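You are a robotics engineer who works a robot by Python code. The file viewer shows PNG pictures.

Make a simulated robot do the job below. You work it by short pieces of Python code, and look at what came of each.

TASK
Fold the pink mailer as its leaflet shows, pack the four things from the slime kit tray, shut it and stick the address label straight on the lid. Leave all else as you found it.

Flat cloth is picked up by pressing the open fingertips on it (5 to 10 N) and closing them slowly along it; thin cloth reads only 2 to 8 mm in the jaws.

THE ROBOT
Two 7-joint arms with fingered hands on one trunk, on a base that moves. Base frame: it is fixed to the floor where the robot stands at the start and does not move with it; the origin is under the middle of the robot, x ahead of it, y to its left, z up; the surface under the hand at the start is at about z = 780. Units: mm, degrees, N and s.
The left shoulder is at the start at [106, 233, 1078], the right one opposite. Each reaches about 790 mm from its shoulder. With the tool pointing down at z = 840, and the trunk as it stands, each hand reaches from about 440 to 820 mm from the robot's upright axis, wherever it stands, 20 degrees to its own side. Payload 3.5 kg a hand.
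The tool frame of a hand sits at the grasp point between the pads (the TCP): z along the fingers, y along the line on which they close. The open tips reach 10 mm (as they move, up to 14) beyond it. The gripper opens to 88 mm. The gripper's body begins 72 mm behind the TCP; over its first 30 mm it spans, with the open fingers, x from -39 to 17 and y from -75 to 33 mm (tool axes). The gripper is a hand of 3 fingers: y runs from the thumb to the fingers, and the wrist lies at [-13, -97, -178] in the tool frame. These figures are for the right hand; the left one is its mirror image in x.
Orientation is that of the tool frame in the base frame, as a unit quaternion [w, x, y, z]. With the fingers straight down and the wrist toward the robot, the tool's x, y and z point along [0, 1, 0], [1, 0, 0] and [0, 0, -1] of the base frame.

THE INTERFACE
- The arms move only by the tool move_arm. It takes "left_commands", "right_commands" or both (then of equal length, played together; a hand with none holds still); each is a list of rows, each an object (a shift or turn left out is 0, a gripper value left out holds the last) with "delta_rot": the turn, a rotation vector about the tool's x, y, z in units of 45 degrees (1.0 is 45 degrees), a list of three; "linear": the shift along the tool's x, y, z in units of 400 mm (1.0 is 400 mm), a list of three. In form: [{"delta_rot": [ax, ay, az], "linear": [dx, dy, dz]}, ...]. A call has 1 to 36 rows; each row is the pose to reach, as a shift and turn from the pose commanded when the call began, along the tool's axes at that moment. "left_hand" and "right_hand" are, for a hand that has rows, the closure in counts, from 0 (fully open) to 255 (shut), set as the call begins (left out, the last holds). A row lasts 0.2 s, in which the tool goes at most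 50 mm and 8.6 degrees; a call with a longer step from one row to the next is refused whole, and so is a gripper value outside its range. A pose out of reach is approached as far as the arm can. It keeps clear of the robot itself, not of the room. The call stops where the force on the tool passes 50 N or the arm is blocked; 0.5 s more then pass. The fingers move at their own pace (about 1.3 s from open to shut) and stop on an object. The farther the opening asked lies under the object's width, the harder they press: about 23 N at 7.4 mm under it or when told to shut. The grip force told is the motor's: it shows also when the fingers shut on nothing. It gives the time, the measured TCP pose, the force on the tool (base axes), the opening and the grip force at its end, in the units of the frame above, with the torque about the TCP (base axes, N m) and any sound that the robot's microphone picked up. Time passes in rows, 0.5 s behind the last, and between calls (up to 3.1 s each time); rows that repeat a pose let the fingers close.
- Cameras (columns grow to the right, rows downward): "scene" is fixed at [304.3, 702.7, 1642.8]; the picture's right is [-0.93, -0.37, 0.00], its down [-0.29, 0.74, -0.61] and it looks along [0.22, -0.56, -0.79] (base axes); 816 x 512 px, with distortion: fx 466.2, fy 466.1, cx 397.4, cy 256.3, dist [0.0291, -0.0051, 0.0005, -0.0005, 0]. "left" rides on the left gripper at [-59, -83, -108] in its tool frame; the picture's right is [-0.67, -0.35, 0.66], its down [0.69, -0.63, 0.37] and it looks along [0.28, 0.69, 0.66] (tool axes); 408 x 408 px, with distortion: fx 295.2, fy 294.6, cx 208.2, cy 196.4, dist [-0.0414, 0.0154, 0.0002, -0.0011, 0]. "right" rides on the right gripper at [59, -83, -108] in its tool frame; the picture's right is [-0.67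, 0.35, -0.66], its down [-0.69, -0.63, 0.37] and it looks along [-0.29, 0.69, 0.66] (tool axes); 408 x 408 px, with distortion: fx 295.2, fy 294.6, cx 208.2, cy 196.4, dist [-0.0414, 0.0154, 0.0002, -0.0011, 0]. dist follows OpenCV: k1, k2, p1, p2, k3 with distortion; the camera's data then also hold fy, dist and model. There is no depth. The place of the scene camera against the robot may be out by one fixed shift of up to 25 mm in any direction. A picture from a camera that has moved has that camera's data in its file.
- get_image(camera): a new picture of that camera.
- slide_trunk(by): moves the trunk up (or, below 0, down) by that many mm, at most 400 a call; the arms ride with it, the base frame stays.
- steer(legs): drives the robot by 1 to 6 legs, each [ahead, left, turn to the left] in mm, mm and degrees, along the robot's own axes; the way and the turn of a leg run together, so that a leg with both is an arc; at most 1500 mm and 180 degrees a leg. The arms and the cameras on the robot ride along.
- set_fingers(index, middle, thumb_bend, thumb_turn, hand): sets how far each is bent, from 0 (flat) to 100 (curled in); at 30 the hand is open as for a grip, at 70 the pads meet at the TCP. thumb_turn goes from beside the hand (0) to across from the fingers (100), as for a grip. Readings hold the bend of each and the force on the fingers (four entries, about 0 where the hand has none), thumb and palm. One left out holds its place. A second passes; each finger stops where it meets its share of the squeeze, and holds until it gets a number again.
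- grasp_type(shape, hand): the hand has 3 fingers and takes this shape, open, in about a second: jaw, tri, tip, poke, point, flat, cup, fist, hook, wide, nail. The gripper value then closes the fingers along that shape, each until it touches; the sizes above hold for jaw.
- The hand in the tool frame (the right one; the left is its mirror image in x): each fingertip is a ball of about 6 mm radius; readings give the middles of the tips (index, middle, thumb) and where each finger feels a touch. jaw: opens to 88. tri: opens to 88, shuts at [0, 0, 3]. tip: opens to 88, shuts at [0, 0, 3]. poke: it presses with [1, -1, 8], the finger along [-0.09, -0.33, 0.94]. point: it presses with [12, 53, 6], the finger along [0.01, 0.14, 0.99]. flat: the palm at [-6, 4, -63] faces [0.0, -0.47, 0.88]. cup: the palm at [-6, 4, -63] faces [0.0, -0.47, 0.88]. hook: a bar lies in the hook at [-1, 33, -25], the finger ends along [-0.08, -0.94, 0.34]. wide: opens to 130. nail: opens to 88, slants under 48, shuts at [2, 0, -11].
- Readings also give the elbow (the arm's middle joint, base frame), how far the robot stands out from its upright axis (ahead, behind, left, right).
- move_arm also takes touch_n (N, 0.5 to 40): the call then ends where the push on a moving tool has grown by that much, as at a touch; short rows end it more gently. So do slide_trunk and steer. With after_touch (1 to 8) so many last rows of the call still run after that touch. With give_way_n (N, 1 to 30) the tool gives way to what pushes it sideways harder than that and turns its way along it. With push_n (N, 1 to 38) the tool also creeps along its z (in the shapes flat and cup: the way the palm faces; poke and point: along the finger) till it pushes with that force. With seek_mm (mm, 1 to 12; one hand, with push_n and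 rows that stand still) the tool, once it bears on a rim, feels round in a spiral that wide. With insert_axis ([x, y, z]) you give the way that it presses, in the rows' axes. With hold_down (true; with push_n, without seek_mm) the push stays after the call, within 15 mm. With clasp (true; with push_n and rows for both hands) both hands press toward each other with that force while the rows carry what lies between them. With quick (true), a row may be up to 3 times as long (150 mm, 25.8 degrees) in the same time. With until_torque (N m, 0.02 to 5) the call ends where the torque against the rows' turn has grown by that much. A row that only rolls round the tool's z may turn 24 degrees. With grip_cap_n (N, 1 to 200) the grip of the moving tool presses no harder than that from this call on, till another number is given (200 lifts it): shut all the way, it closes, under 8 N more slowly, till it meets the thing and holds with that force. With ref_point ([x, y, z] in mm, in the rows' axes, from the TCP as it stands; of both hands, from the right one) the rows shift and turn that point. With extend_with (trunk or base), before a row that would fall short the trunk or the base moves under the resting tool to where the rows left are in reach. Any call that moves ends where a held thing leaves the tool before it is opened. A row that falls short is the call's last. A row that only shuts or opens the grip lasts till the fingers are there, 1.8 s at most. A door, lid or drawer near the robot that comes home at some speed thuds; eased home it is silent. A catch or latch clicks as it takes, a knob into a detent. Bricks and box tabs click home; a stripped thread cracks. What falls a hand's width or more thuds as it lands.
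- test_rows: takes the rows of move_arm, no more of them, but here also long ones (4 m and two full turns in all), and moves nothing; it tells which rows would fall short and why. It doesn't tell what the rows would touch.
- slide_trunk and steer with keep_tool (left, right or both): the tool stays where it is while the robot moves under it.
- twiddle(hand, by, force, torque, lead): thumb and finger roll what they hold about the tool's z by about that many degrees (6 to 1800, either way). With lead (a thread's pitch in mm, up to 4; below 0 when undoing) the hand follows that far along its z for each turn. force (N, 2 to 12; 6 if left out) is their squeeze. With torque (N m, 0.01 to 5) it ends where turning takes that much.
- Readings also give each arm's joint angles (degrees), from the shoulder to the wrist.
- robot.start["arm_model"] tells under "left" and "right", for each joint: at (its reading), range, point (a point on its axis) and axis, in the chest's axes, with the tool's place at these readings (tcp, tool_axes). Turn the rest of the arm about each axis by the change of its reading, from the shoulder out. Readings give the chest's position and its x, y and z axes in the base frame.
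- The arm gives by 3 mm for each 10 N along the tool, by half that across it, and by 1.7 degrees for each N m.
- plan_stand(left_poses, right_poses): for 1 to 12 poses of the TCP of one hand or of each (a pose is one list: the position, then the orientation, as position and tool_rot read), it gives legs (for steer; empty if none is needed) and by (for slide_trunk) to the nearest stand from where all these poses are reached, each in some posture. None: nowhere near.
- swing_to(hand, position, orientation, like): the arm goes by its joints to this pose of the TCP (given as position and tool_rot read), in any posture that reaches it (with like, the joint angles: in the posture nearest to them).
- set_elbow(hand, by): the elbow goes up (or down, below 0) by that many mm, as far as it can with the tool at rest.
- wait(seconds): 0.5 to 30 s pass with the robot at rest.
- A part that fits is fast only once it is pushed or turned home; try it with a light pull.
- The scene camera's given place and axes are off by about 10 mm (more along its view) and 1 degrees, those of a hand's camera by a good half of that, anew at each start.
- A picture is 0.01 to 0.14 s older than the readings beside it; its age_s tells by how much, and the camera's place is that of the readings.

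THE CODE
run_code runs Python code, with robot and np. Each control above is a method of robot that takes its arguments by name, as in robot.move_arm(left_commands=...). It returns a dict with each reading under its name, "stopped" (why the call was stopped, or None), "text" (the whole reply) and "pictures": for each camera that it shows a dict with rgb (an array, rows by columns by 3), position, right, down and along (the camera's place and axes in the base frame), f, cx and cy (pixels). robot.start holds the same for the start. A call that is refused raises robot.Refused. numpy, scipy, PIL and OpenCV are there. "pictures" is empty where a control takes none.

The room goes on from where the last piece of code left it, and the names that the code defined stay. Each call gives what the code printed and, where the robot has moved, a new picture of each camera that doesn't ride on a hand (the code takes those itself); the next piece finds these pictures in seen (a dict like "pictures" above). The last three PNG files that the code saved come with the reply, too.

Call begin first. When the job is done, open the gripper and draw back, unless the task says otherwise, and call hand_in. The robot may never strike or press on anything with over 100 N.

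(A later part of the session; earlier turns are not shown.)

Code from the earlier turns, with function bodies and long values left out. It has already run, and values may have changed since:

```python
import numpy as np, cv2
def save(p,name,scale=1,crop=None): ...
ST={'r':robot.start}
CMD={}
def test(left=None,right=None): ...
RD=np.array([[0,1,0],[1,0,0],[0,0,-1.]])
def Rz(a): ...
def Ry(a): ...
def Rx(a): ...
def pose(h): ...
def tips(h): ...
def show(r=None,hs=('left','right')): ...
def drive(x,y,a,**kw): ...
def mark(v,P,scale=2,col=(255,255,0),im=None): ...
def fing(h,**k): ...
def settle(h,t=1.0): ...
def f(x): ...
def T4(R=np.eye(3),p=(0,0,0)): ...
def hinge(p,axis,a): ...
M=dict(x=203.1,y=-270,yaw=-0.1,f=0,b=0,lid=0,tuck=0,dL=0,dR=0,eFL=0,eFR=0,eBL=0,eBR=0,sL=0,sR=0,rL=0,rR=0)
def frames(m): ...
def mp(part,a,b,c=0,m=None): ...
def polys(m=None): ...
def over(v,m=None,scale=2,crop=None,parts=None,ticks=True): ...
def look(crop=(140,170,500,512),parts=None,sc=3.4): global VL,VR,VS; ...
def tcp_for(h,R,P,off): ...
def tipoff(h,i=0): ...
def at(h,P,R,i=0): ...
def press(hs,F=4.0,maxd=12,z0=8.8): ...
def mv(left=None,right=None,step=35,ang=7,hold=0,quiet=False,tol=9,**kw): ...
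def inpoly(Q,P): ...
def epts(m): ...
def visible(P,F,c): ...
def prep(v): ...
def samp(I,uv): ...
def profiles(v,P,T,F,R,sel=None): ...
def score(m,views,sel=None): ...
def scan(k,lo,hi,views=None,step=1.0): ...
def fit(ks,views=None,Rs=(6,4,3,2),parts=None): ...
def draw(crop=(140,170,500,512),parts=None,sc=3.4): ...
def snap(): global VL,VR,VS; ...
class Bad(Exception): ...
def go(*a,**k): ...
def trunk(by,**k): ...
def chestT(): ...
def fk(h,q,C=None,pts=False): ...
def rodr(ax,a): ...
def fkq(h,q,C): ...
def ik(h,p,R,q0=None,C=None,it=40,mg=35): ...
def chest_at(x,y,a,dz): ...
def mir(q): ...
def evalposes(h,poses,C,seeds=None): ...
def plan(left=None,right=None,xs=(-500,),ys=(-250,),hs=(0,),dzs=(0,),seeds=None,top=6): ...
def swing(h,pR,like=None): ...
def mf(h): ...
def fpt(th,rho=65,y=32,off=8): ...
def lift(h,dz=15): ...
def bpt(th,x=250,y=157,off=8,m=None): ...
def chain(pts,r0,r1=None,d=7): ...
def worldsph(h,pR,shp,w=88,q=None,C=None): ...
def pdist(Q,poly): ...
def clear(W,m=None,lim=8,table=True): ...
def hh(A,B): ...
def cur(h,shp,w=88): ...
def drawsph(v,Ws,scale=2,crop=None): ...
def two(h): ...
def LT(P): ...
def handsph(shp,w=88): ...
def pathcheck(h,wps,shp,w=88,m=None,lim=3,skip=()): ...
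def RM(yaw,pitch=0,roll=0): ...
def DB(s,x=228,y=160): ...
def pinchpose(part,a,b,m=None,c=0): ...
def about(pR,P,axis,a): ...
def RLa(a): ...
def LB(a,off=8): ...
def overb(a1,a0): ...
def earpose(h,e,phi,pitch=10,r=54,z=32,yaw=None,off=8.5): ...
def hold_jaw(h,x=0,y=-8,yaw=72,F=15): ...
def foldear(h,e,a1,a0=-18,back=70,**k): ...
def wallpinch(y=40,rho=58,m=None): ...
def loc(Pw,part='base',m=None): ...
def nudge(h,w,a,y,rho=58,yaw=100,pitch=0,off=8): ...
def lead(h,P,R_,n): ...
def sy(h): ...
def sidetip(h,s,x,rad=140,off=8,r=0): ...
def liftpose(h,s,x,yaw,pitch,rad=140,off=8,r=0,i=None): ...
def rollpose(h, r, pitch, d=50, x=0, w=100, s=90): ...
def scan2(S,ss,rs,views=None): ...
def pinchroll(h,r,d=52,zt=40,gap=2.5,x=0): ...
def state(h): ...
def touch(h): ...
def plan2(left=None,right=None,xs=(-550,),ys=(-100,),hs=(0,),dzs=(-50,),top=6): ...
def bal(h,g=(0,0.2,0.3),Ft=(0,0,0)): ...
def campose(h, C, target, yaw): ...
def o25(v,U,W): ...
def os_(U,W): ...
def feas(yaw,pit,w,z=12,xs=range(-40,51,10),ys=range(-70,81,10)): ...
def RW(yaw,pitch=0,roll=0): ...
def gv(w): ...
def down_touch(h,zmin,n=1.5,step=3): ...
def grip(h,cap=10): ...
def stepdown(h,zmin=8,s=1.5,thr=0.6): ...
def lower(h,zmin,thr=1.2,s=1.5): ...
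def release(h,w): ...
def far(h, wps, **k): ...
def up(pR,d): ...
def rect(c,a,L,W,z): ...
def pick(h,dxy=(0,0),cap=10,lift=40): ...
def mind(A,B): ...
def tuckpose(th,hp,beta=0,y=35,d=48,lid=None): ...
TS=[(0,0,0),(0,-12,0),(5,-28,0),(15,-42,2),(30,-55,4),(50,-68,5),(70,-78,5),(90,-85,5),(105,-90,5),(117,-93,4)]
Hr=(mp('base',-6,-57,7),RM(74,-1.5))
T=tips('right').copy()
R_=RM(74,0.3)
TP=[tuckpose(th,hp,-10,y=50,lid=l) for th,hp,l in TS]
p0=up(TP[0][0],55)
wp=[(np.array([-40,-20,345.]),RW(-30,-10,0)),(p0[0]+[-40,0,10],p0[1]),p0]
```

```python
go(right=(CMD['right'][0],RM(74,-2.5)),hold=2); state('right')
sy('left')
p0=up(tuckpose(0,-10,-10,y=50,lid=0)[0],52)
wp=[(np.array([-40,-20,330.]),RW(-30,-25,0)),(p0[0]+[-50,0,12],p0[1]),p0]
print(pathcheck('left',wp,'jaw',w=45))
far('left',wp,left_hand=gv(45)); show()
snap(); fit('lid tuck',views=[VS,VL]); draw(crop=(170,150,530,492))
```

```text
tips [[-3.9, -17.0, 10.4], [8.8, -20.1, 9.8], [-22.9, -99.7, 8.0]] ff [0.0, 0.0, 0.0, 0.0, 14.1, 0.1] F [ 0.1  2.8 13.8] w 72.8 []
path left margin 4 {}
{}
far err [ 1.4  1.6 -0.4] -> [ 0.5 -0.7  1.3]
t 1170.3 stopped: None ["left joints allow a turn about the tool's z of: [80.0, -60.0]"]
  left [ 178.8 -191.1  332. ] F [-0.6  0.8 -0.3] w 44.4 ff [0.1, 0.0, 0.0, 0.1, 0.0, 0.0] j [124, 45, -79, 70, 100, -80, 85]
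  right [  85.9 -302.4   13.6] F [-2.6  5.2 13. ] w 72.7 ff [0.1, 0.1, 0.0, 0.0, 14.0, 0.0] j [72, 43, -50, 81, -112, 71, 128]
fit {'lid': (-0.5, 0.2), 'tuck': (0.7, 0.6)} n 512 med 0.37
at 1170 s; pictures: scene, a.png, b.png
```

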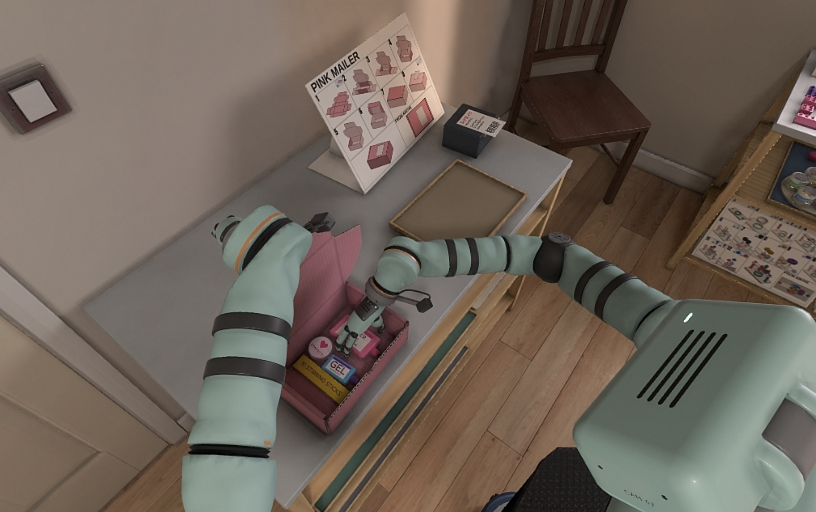

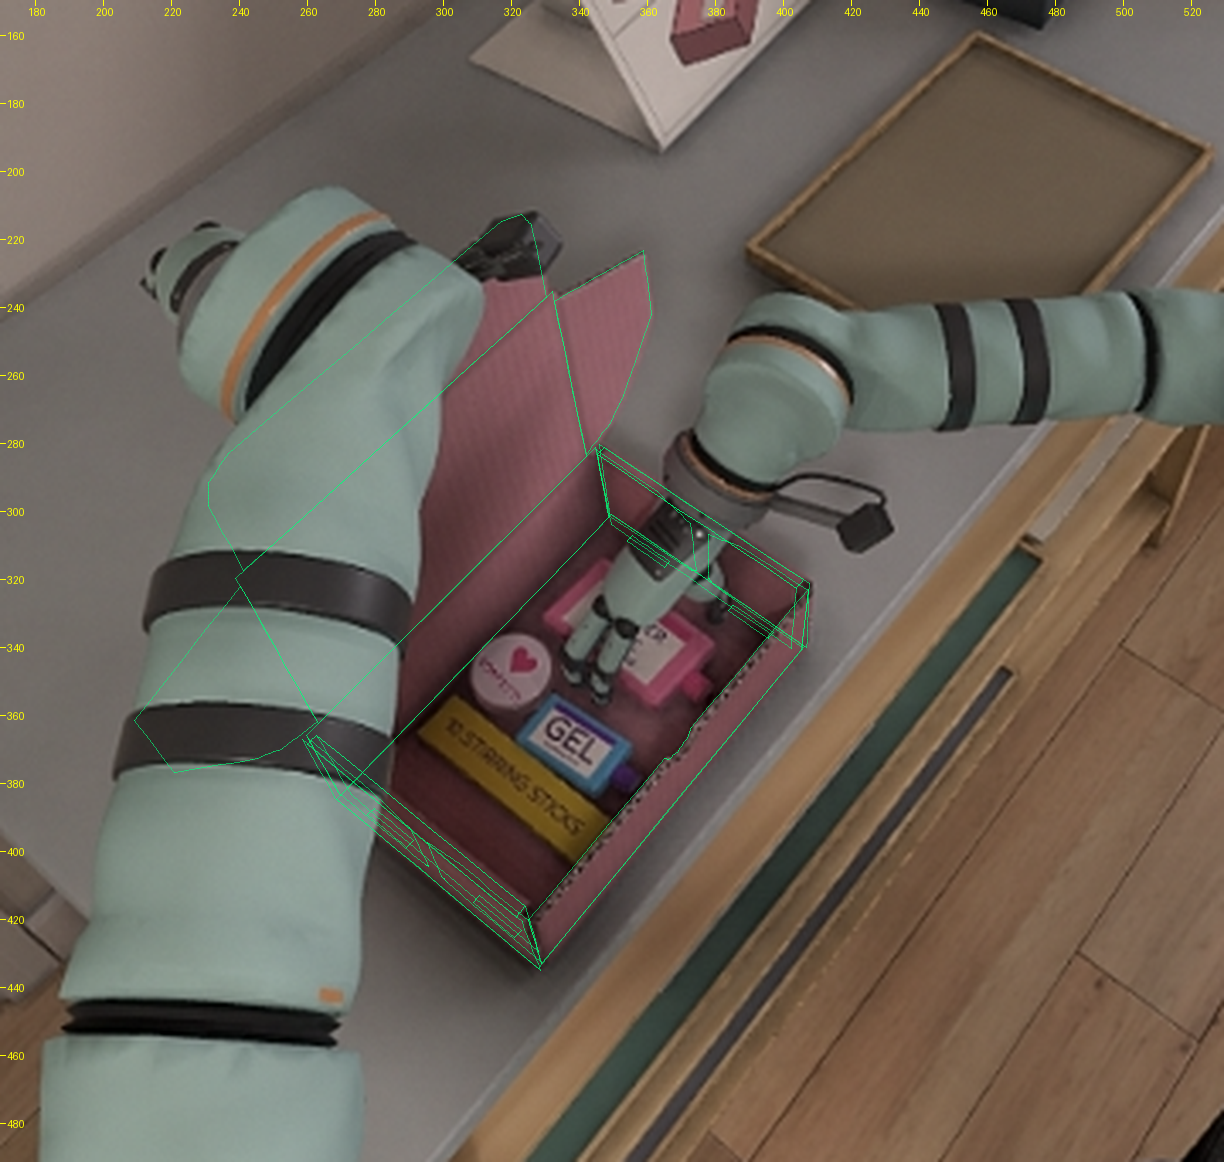

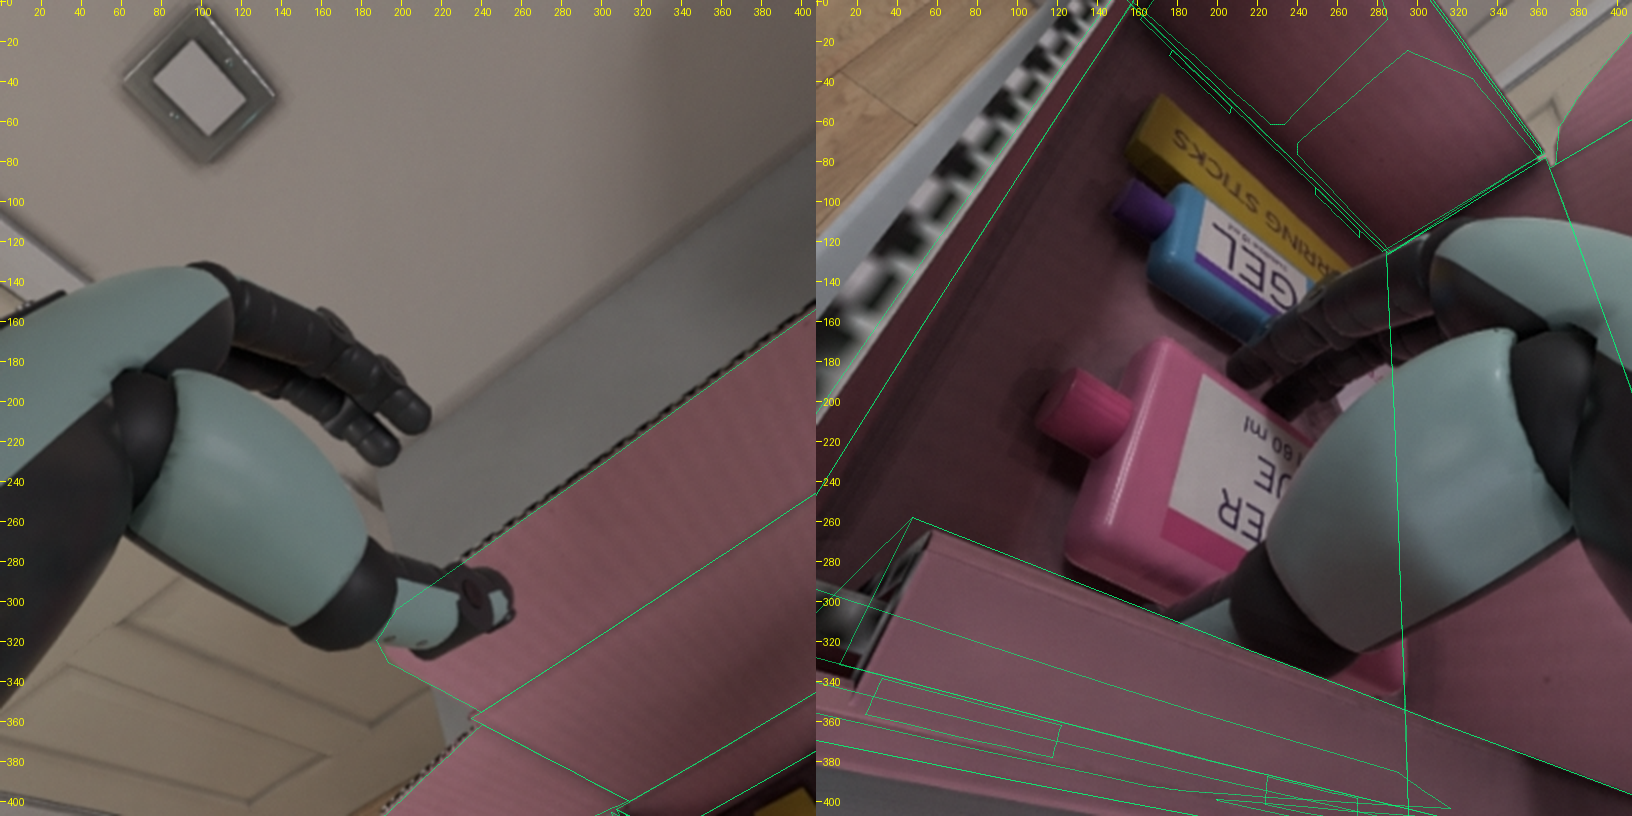

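```python
go(right=(CMD['right'][0]+[-0.3,0.8,0],RM(74,-0.6)),hold=2); state('right')
M.update(lid=-0.3,tuck=0.5)
pR=tuckpose(0.5,-10,-10,y=50)[0]
go(left=pR,step=12,hold=2); state('left')
mv(left=(CMD['left'][0],None),left_hand=255,hold=7,quiet=None); state('left'); touch('left')
TS=[(3,-20,0),(7,-30,1),(15,-42,2),(22,-49,3),(30,-55,4)]
for th,hp,l in TS:
    pR,m=tuckpose(th,hp,-10,y=50,lid=l); go(left=pR,step=6,ang=4,hold=2); print(th); state('left')
    if np.linalg.norm(mf('left'))>16: break
M.update(tuck=th,lid=l); snap(); fit('lid tuck'); draw(crop=(170,150,530,492)); print(mf('right'))
```

```text
tips [[-3.4, -17.0, 7.9], [9.9, -21.0, 7.5], [-20.0, -101.9, 8.3]] ff [0.0, 5.1, 0.1, 0.1, 6.0, 0.0] F [-1.1  0.8 11.6] w 69.8 []
  tips [[113.8, 43.0, 280.8], [114.9, 57.5, 279.0], [57.9, 48.4, 271.5]] ff [0.0, 0.1, 0.0, 0.0, 0.0, 0.0] F [ 0.1 -0.1  0.2] w 44.4 []
  tips [[91.2, 46.6, 276.7], [89.6, 59.3, 273.2], [80.6, 50.5, 274.4]] ff [12.4, 8.7, 0.0, 0.0, 21.1, 0.0] F [ 0. -0.  0.] w 0.0 []
  touch [[87.0, 46.7, 276.2], [86.3, 59.5, 272.9], [83.1, 49.9, 274.0]] bend [71.0, 71.0, 70.0, 100.0] grip 22.5 tq [0.01, -0.01, -0.02]
3
  tips [[86.3, 45.9, 276.1], [86.2, 59.0, 274.0], [76.8, 48.5, 273.8]] ff [13.6, 8.7, 0.1, 0.0, 22.5, 0.1] F [-0.3  1.1  0.1] w 0.0 []
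7
  tips [[79.8, 45.1, 277.4], [79.9, 59.9, 273.6], [72.1, 49.4, 273.4]] ff [14.7, 9.9, 0.0, 0.0, 25.0, 0.0] F [-0.5  0.2  0.5] w 0.0 []
15
  tips [[68.8, 45.1, 277.3], [69.7, 59.8, 273.5], [62.1, 49.4, 271.8]] ff [16.7, 9.6, 0.1, 0.1, 27.0, 0.1] F [-2.  -1.6  1.8] w 0.0 []
22
  tips [[59.0, 45.4, 274.1], [61.1, 58.5, 270.6], [53.0, 49.7, 267.7]] ff [16.7, 10.2, 0.1, 0.0, 26.7, 0.0] F [-1.6 -1.   3.8] w 0.0 []
30
  tips [[48.6, 45.3, 272.4], [50.5, 58.2, 269.3], [43.4, 49.5, 265.5]] ff [16.4, 11.5, 0.0, 0.0, 27.2, 0.0] F [-1.5  1.4  4.9] w 0.0 []
fit {'lid': (4.8, 0.1), 'tuck': (28.6, 0.4)} n 670 med 0.33
[-0.8 -2.4 11.4]
at 1184 s; pictures: scene, a.png, b.png
```

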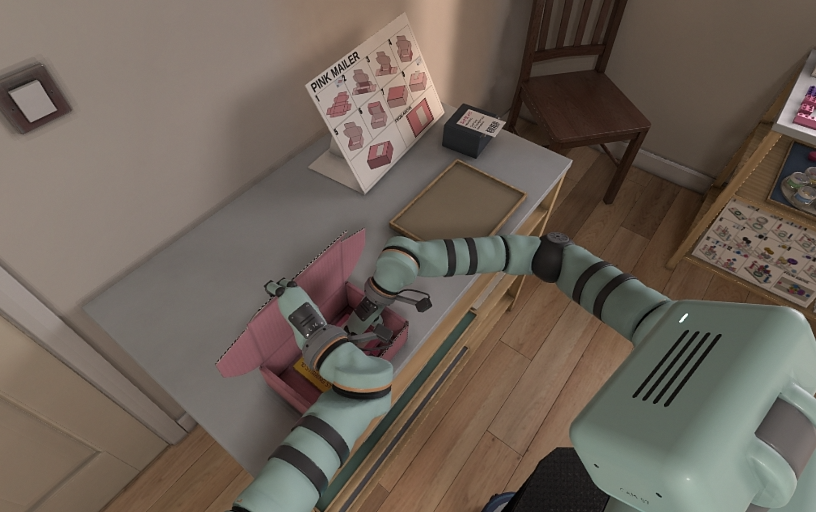

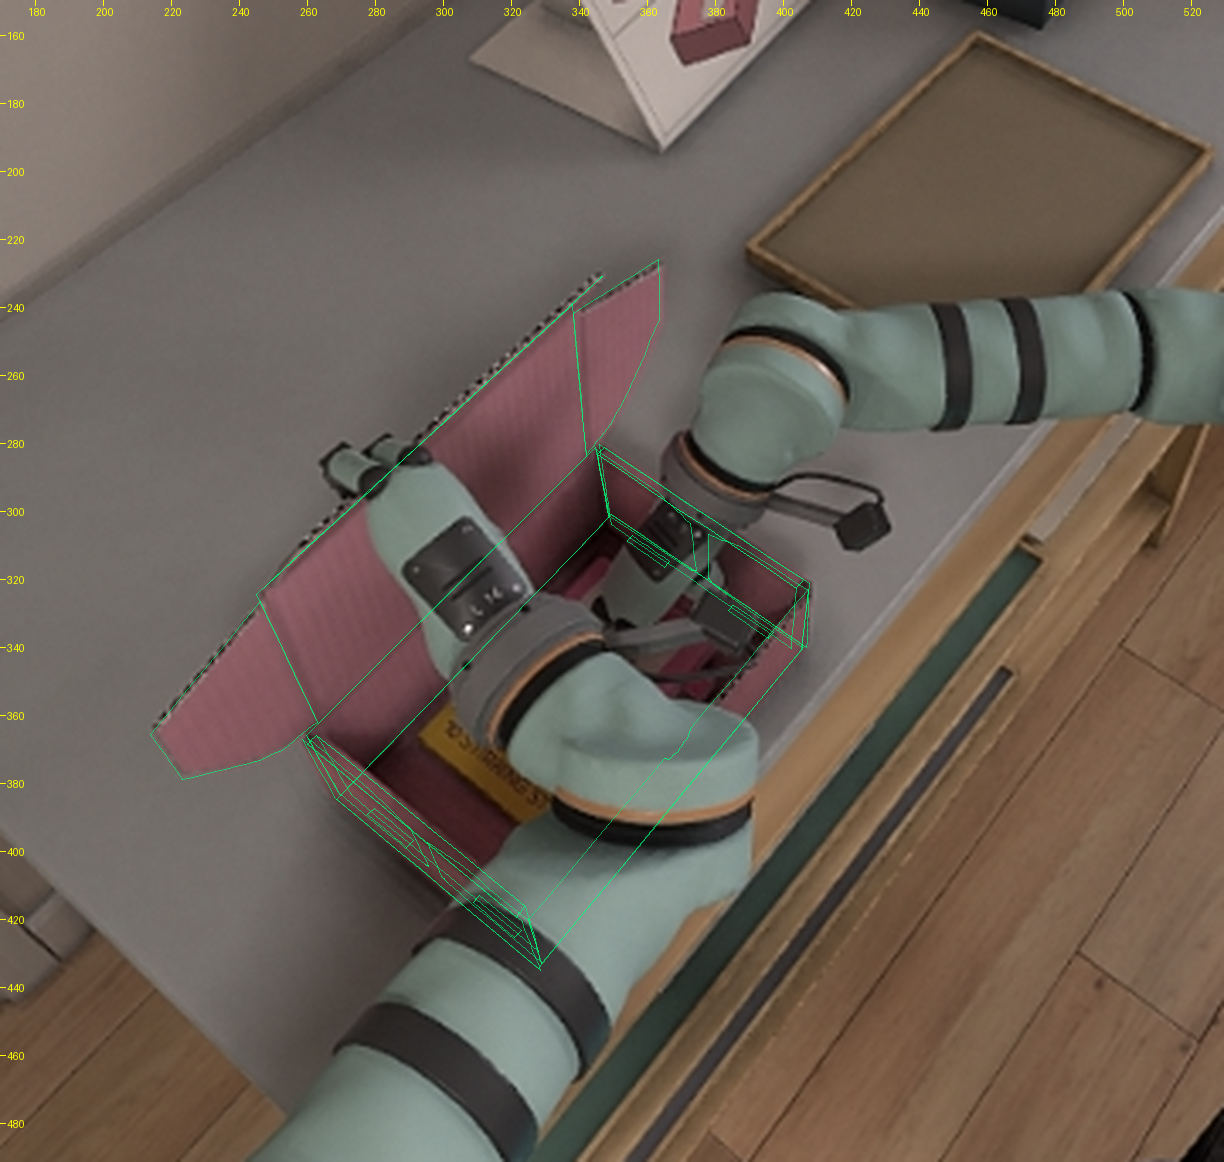

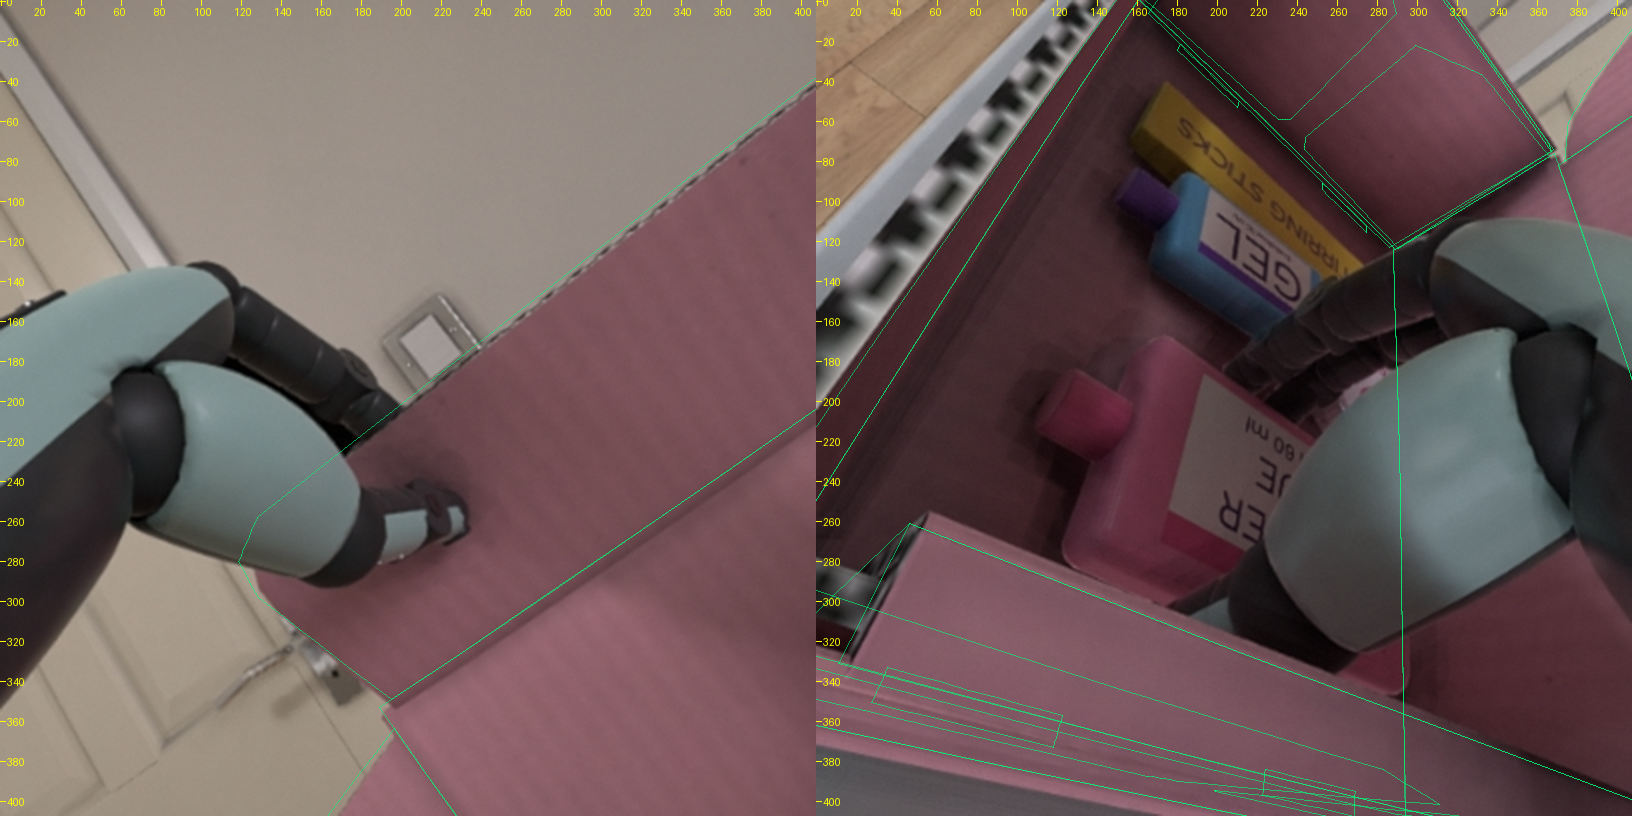

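```python
for th,hp,l in [(40,-62,4),(50,-68,4),(60,-74,4),(70,-79,4),(80,-83,3),(88,-85,2)]:
    pR,m=tuckpose(th,hp,-10,y=50,lid=l); go(left=pR,step=6,ang=4,hold=2); print(th); state('left')
    if np.linalg.norm(mf('left'))>16: break
M.update(tuck=th,lid=l); snap(); fit('lid tuck'); draw(crop=(170,150,530,492)); print(mf('right'))
```

```text
40
  tips [[40.8, 46.2, 268.6], [44.1, 59.0, 266.2], [36.5, 50.4, 261.1]] ff [16.0, 11.7, 0.0, 0.0, 25.5, 0.1] F [-1.4 -0.2  5.8] w 0.0 []
50
  tips [[35.1, 44.7, 264.5], [38.6, 57.6, 262.4], [31.3, 48.6, 256.3]] ff [14.9, 12.5, 0.0, 0.0, 23.2, 0.0] F [-2.3  0.9  8.3] w 0.0 []
60
  tips [[29.9, 44.5, 256.8], [33.9, 58.2, 255.6], [26.3, 48.7, 248.8]] ff [13.1, 13.5, 0.1, 0.0, 21.0, 0.1] F [-1.4 -1.3  8.7] w 0.0 []
70
  tips [[27.3, 45.0, 248.0], [31.4, 58.7, 247.1], [26.1, 49.3, 237.9]] ff [12.2, 13.7, 0.0, 0.0, 20.0, 0.0] F [-1.6 -0.6  6.9] w 0.0 []
80
  tips [[27.4, 46.8, 239.9], [30.3, 58.9, 239.3], [26.5, 51.0, 230.1]] ff [10.4, 13.3, 0.1, 0.0, 19.3, 0.1] F [-1.2  0.1  5.2] w 0.0 []
88
  tips [[28.4, 43.2, 233.3], [31.8, 58.0, 233.1], [28.0, 48.7, 223.7]] ff [11.0, 13.7, 0.0, 0.0, 19.6, 0.1] F [-1.6 -0.1  5.5] w 0.0 []
fit {'lid': (2.1, 0.1), 'tuck': (90.6, 0.2)} n 779 med 0.29
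[-0.2  0.5 10.4]
at 1190 s; pictures: scene, a.png, b.png
```

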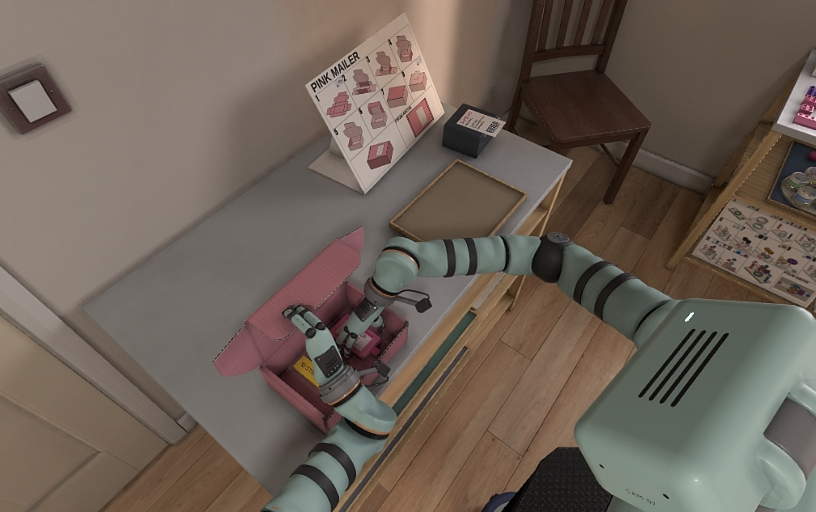

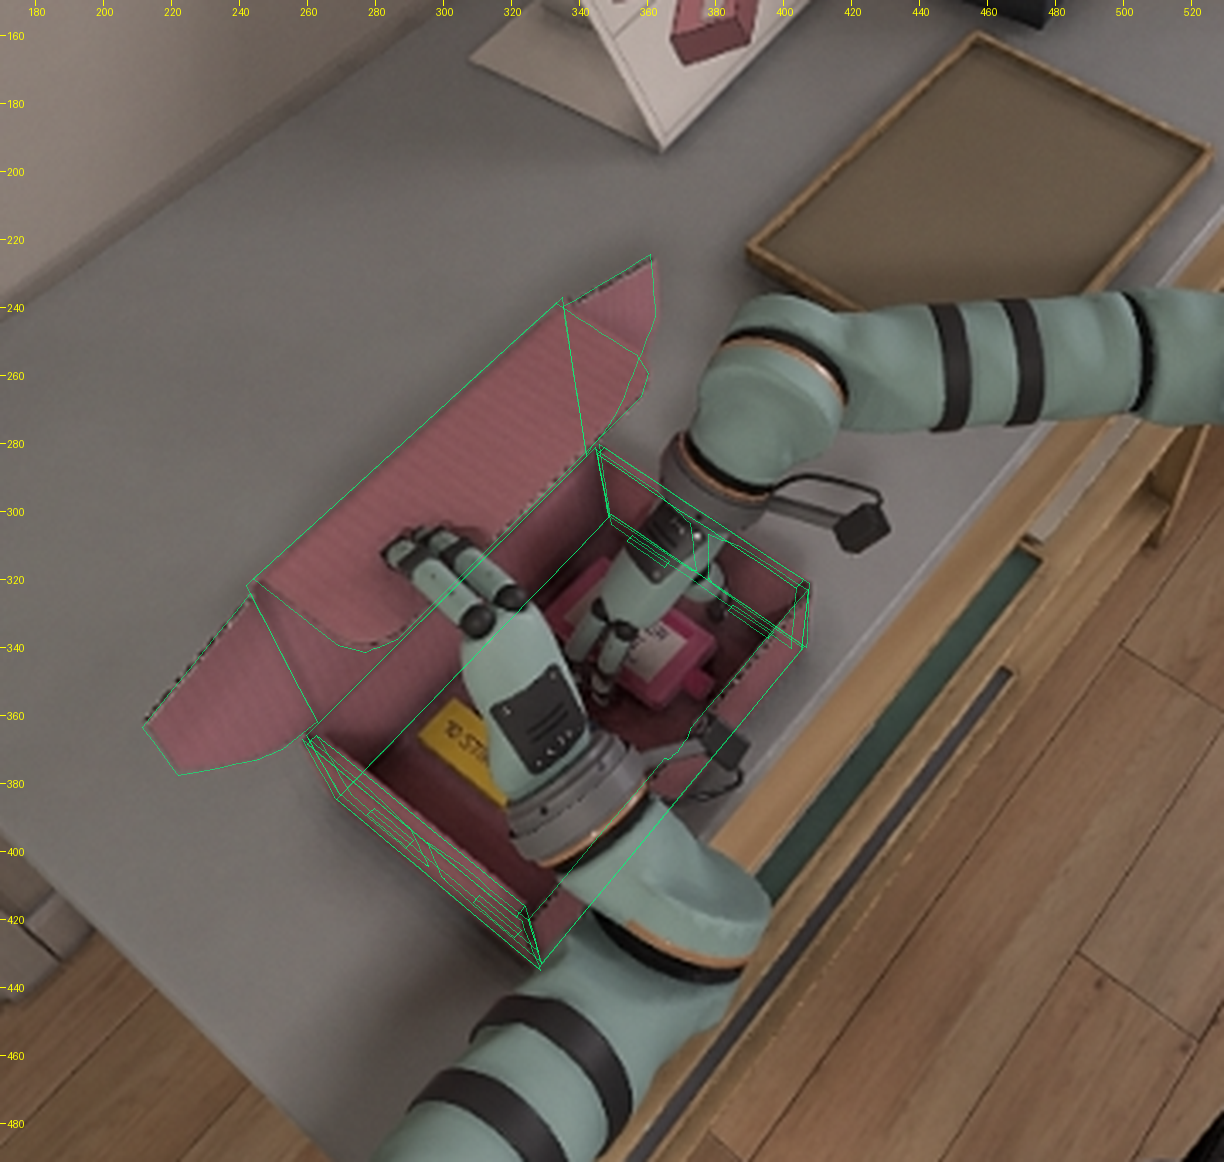

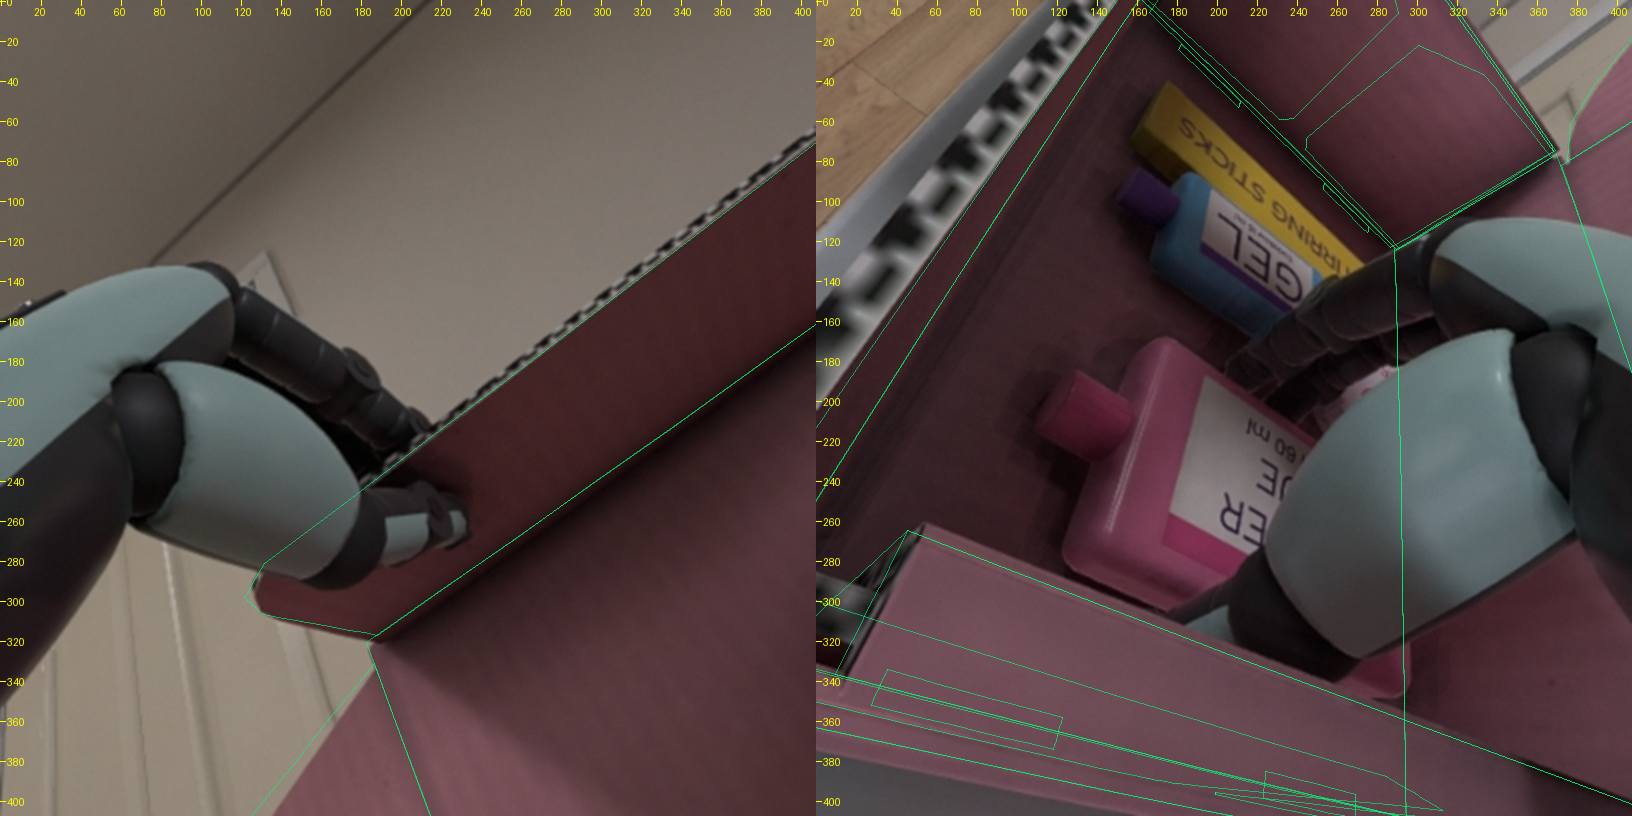

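```python
fing('left',thumb_bend=35); settle('left',0.6); state('left')
sy('left')
snap(); fit('lid tuck')
def tuckpush(h,th,hp,lid,d,y=50,beta=-10,off=5.5):
    m={**M,'tuck':th,'lid':lid}; R_=Rz(M['yaw'])@Ry(hp)@Rx(beta)@RD
    t=(tipoff(h,0)+tipoff(h,1))/2
    return (mp('tuck',306.5+d,y,-off,m)-R_@t,R_),m
T=tips('left'); q_=loc((T[0]+T[1])/2,'tuck'); print(q_-[306.5,0,0]); d0=q_[0]-306.5; off0=-q_[2]
for th,hp,l in [(98,-84,1),(106,-83,0),(113,-82,-1),(119,-81,-2)]:
    pR,m=tuckpush('left',th,hp,l,d0,off=off0); print(th,[c for c in clear(worldsph('left',pR,'jaw',2),m,10) if c[1]!='tuck'])
    mv(left=pR,step=5,ang=4,hold=2,quiet=None); state('left')
M.update(tuck=th,lid=l); snap(); fit('lid tuck'); draw(crop=(170,150,530,492)); T=tips('left'); print(loc((T[0]+T[1])/2,'tuck')-[306.5,0,0])
```

```text
left bend [71.0, 70.0, 35.0, 100.0] tips [[-3.7, 3.8, 3.4], [10.3, 4.9, 4.4], [5.9, -43.9, 1.9]] ff [1.6, 1.9, 0.1, 0.0, 0.1, 0.0] None
left fingers [71.0, 70.0, 35.0, 100.0] [[-3.7, 3.8, 3.4], [10.3, 4.9, 4.4], [5.6, -42.6, 2.0]] 33.7
  tips [[30.8, 46.2, 231.7], [34.3, 59.8, 232.5], [27.1, 55.7, 185.4]] ff [1.7, 1.7, 0.1, 0.0, 0.0, 0.0] F [-0.6 -0.2  3.7] w 33.7 []
fit {'lid': (1.9, 0.1), 'tuck': (92.0, 0.2)} n 761 med 0.31
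[45.2 53.  -4.9]
98 []
  tips [[33.4, 43.1, 230.4], [36.8, 56.8, 231.2], [28.9, 52.5, 184.2]] ff [1.6, 2.3, 0.0, 0.0, 0.1, 0.1] F [-0.5  1.5  3.7] w 33.6 []
106 []
  tips [[36.7, 43.4, 224.1], [40.1, 57.0, 224.7], [31.4, 52.7, 177.9]] ff [1.3, 2.8, 0.0, 0.1, 0.0, 0.0] F [-1.2  1.2  3.6] w 33.6 []
113 []
  tips [[38.8, 44.2, 220.7], [41.5, 57.6, 220.2], [33.7, 53.0, 174.1]] ff [0.7, 3.4, 0.0, 0.0, 0.0, 0.0] F [-0.6  0.3  4.2] w 33.7 []
119 []
  tips [[42.9, 42.2, 216.6], [47.6, 56.1, 217.6], [37.8, 52.3, 170.3]] ff [0.3, 4.3, 0.0, 0.1, 0.0, 0.0] F [-1.1  1.1  4.8] w 33.7 []
fit {'lid': (-2.0, 0.1), 'tuck': (117.6, 0.2)} n 696 med 0.22
[44.  49.2 -6.8]
at 1196 s; pictures: scene, a.png, b.png
```

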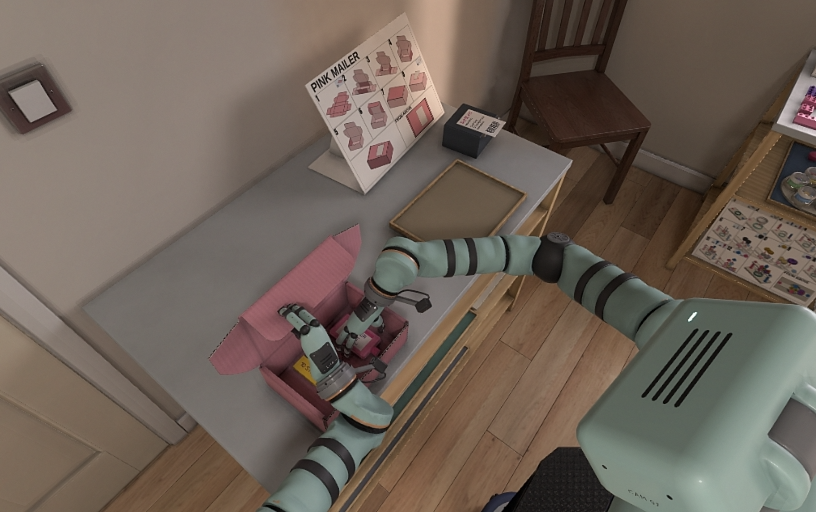

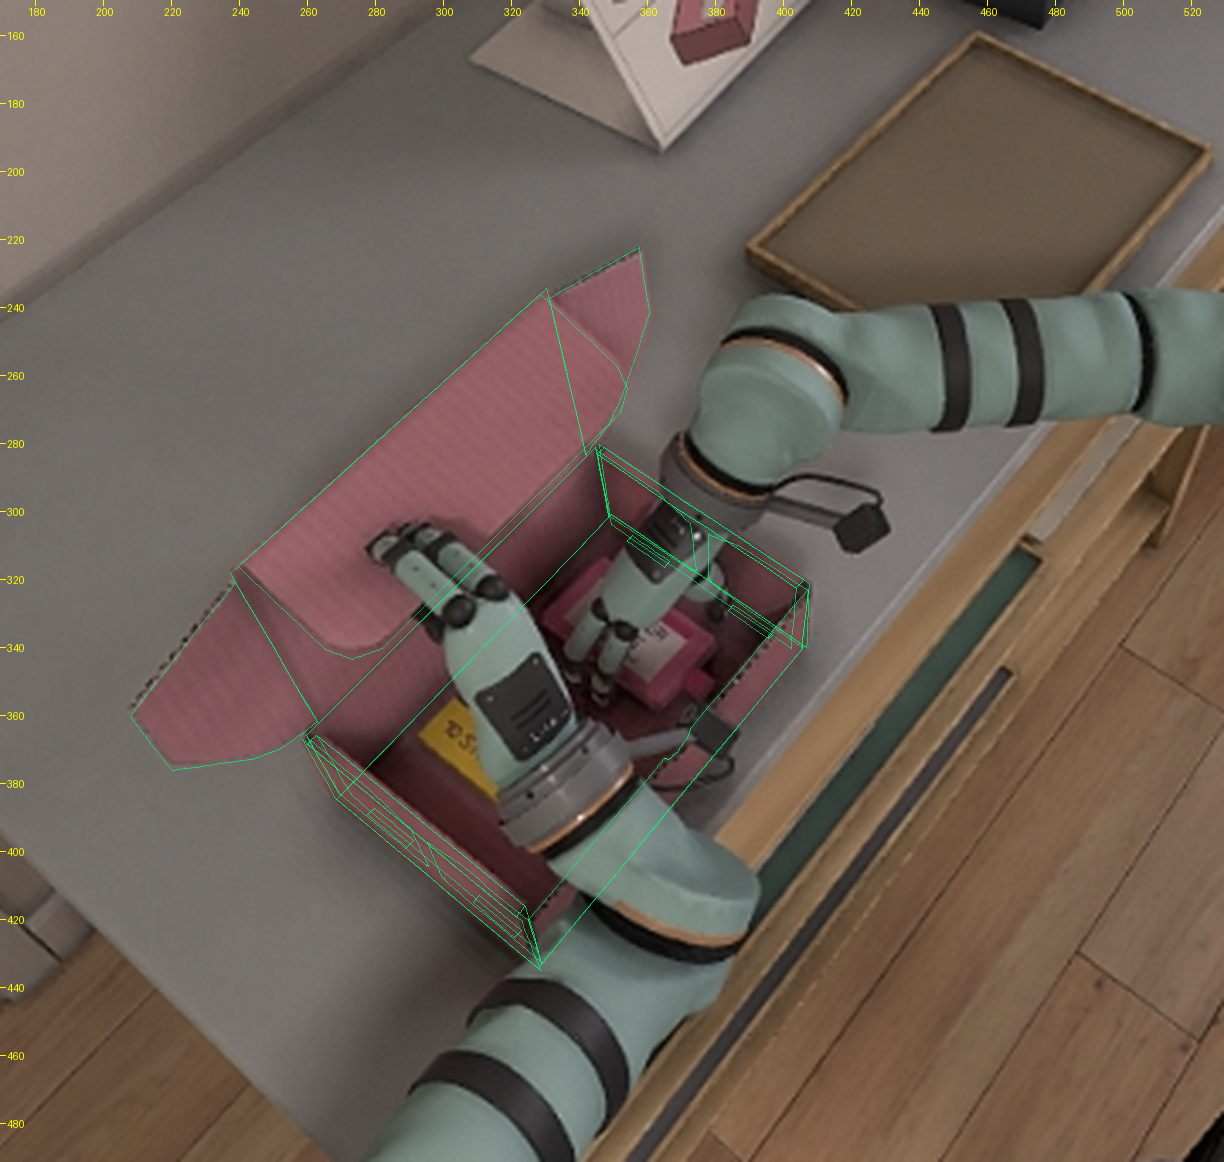

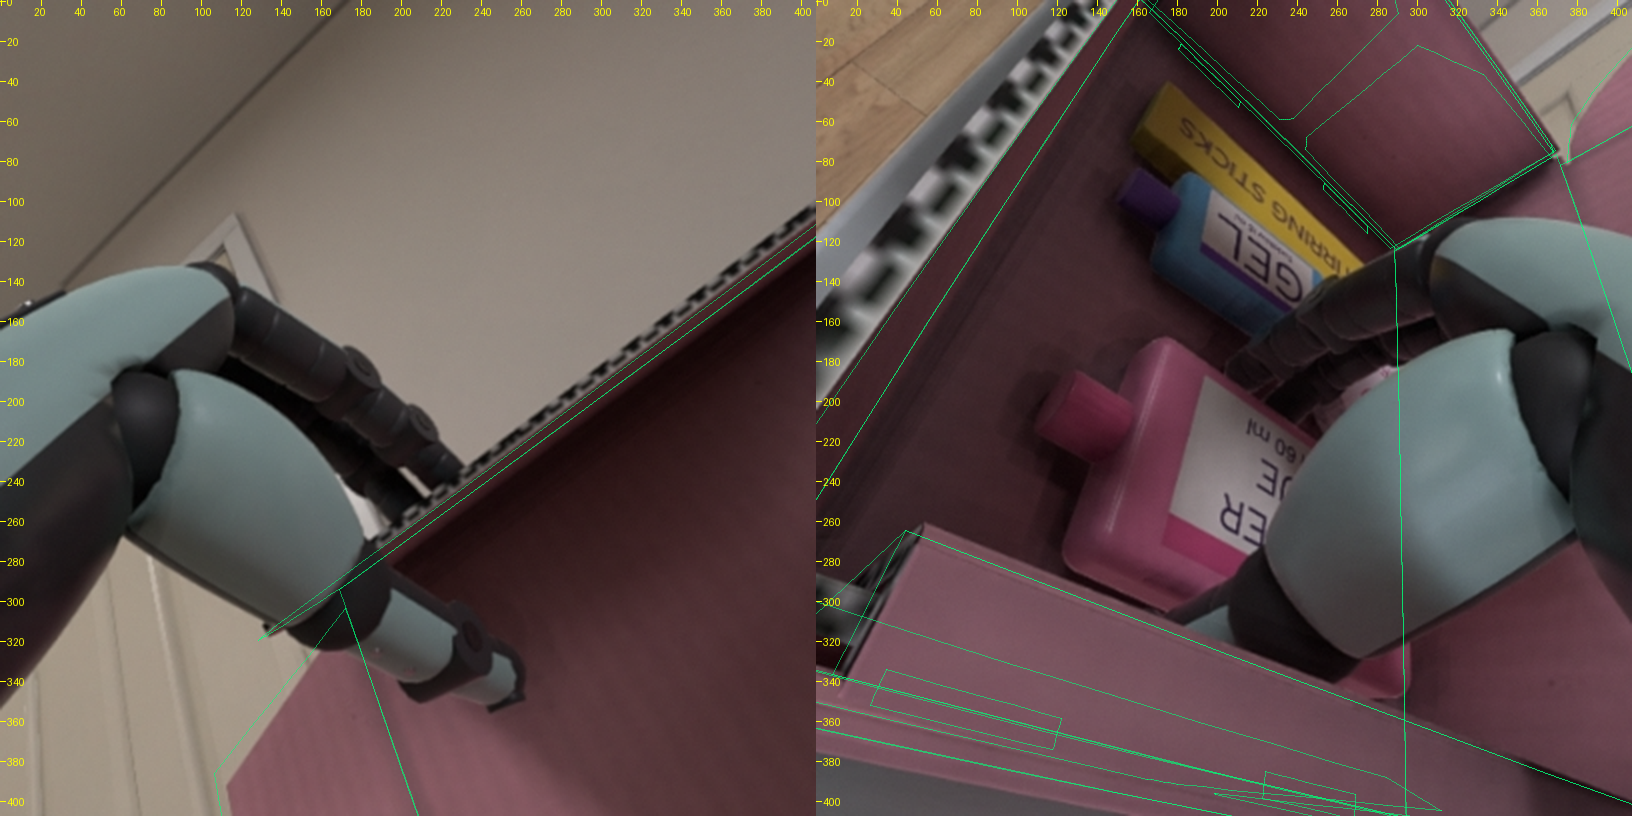

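```python
pR,m=tuckpush('left',125,-81,-2.5,d0,off=off0); mv(left=pR,step=5,ang=4,hold=2,quiet=None); state('left')
M.update(tuck=124); snap(); fit('lid tuck')
go(left=[tuckpush('left',th,hp,l,d0,off=off0)[0] for th,hp,l in ((115,-80,-2),(105,-78,-1.5),(95,-74,-1),(85,-70,-1),(75,-66,-1),(66,-62,-1))],step=6,hold=2); state('left')
snap(); scan('tuck',70,100); fit('lid tuck'); draw(crop=(170,150,530,492))
```

```text
tips [[45.6, 42.3, 212.1], [50.2, 56.7, 213.9], [40.4, 52.6, 165.8]] ff [0.5, 4.2, 0.0, 0.0, 0.0, 0.0] F [-1.4 -0.4  5.2] w 33.6 []
fit {'lid': (-2.9, 0.1), 'tuck': (123.6, 0.2)} n 708 med 0.22
  tips [[46.0, 42.2, 253.6], [48.1, 56.7, 252.0], [25.3, 52.8, 211.5]] ff [0.0, 0.1, 0.0, 0.0, 0.0, 0.0] F [-0.  -0.3 -0.2] w 34.0 []
scan tuck [(90.0, 21.8), (95.0, 18.0)]
fit {'lid': (-1.3, 0.1), 'tuck': (88.3, 0.2)} n 688 med 0.26
at 1200 s; pictures: scene, a.png, b.png
```

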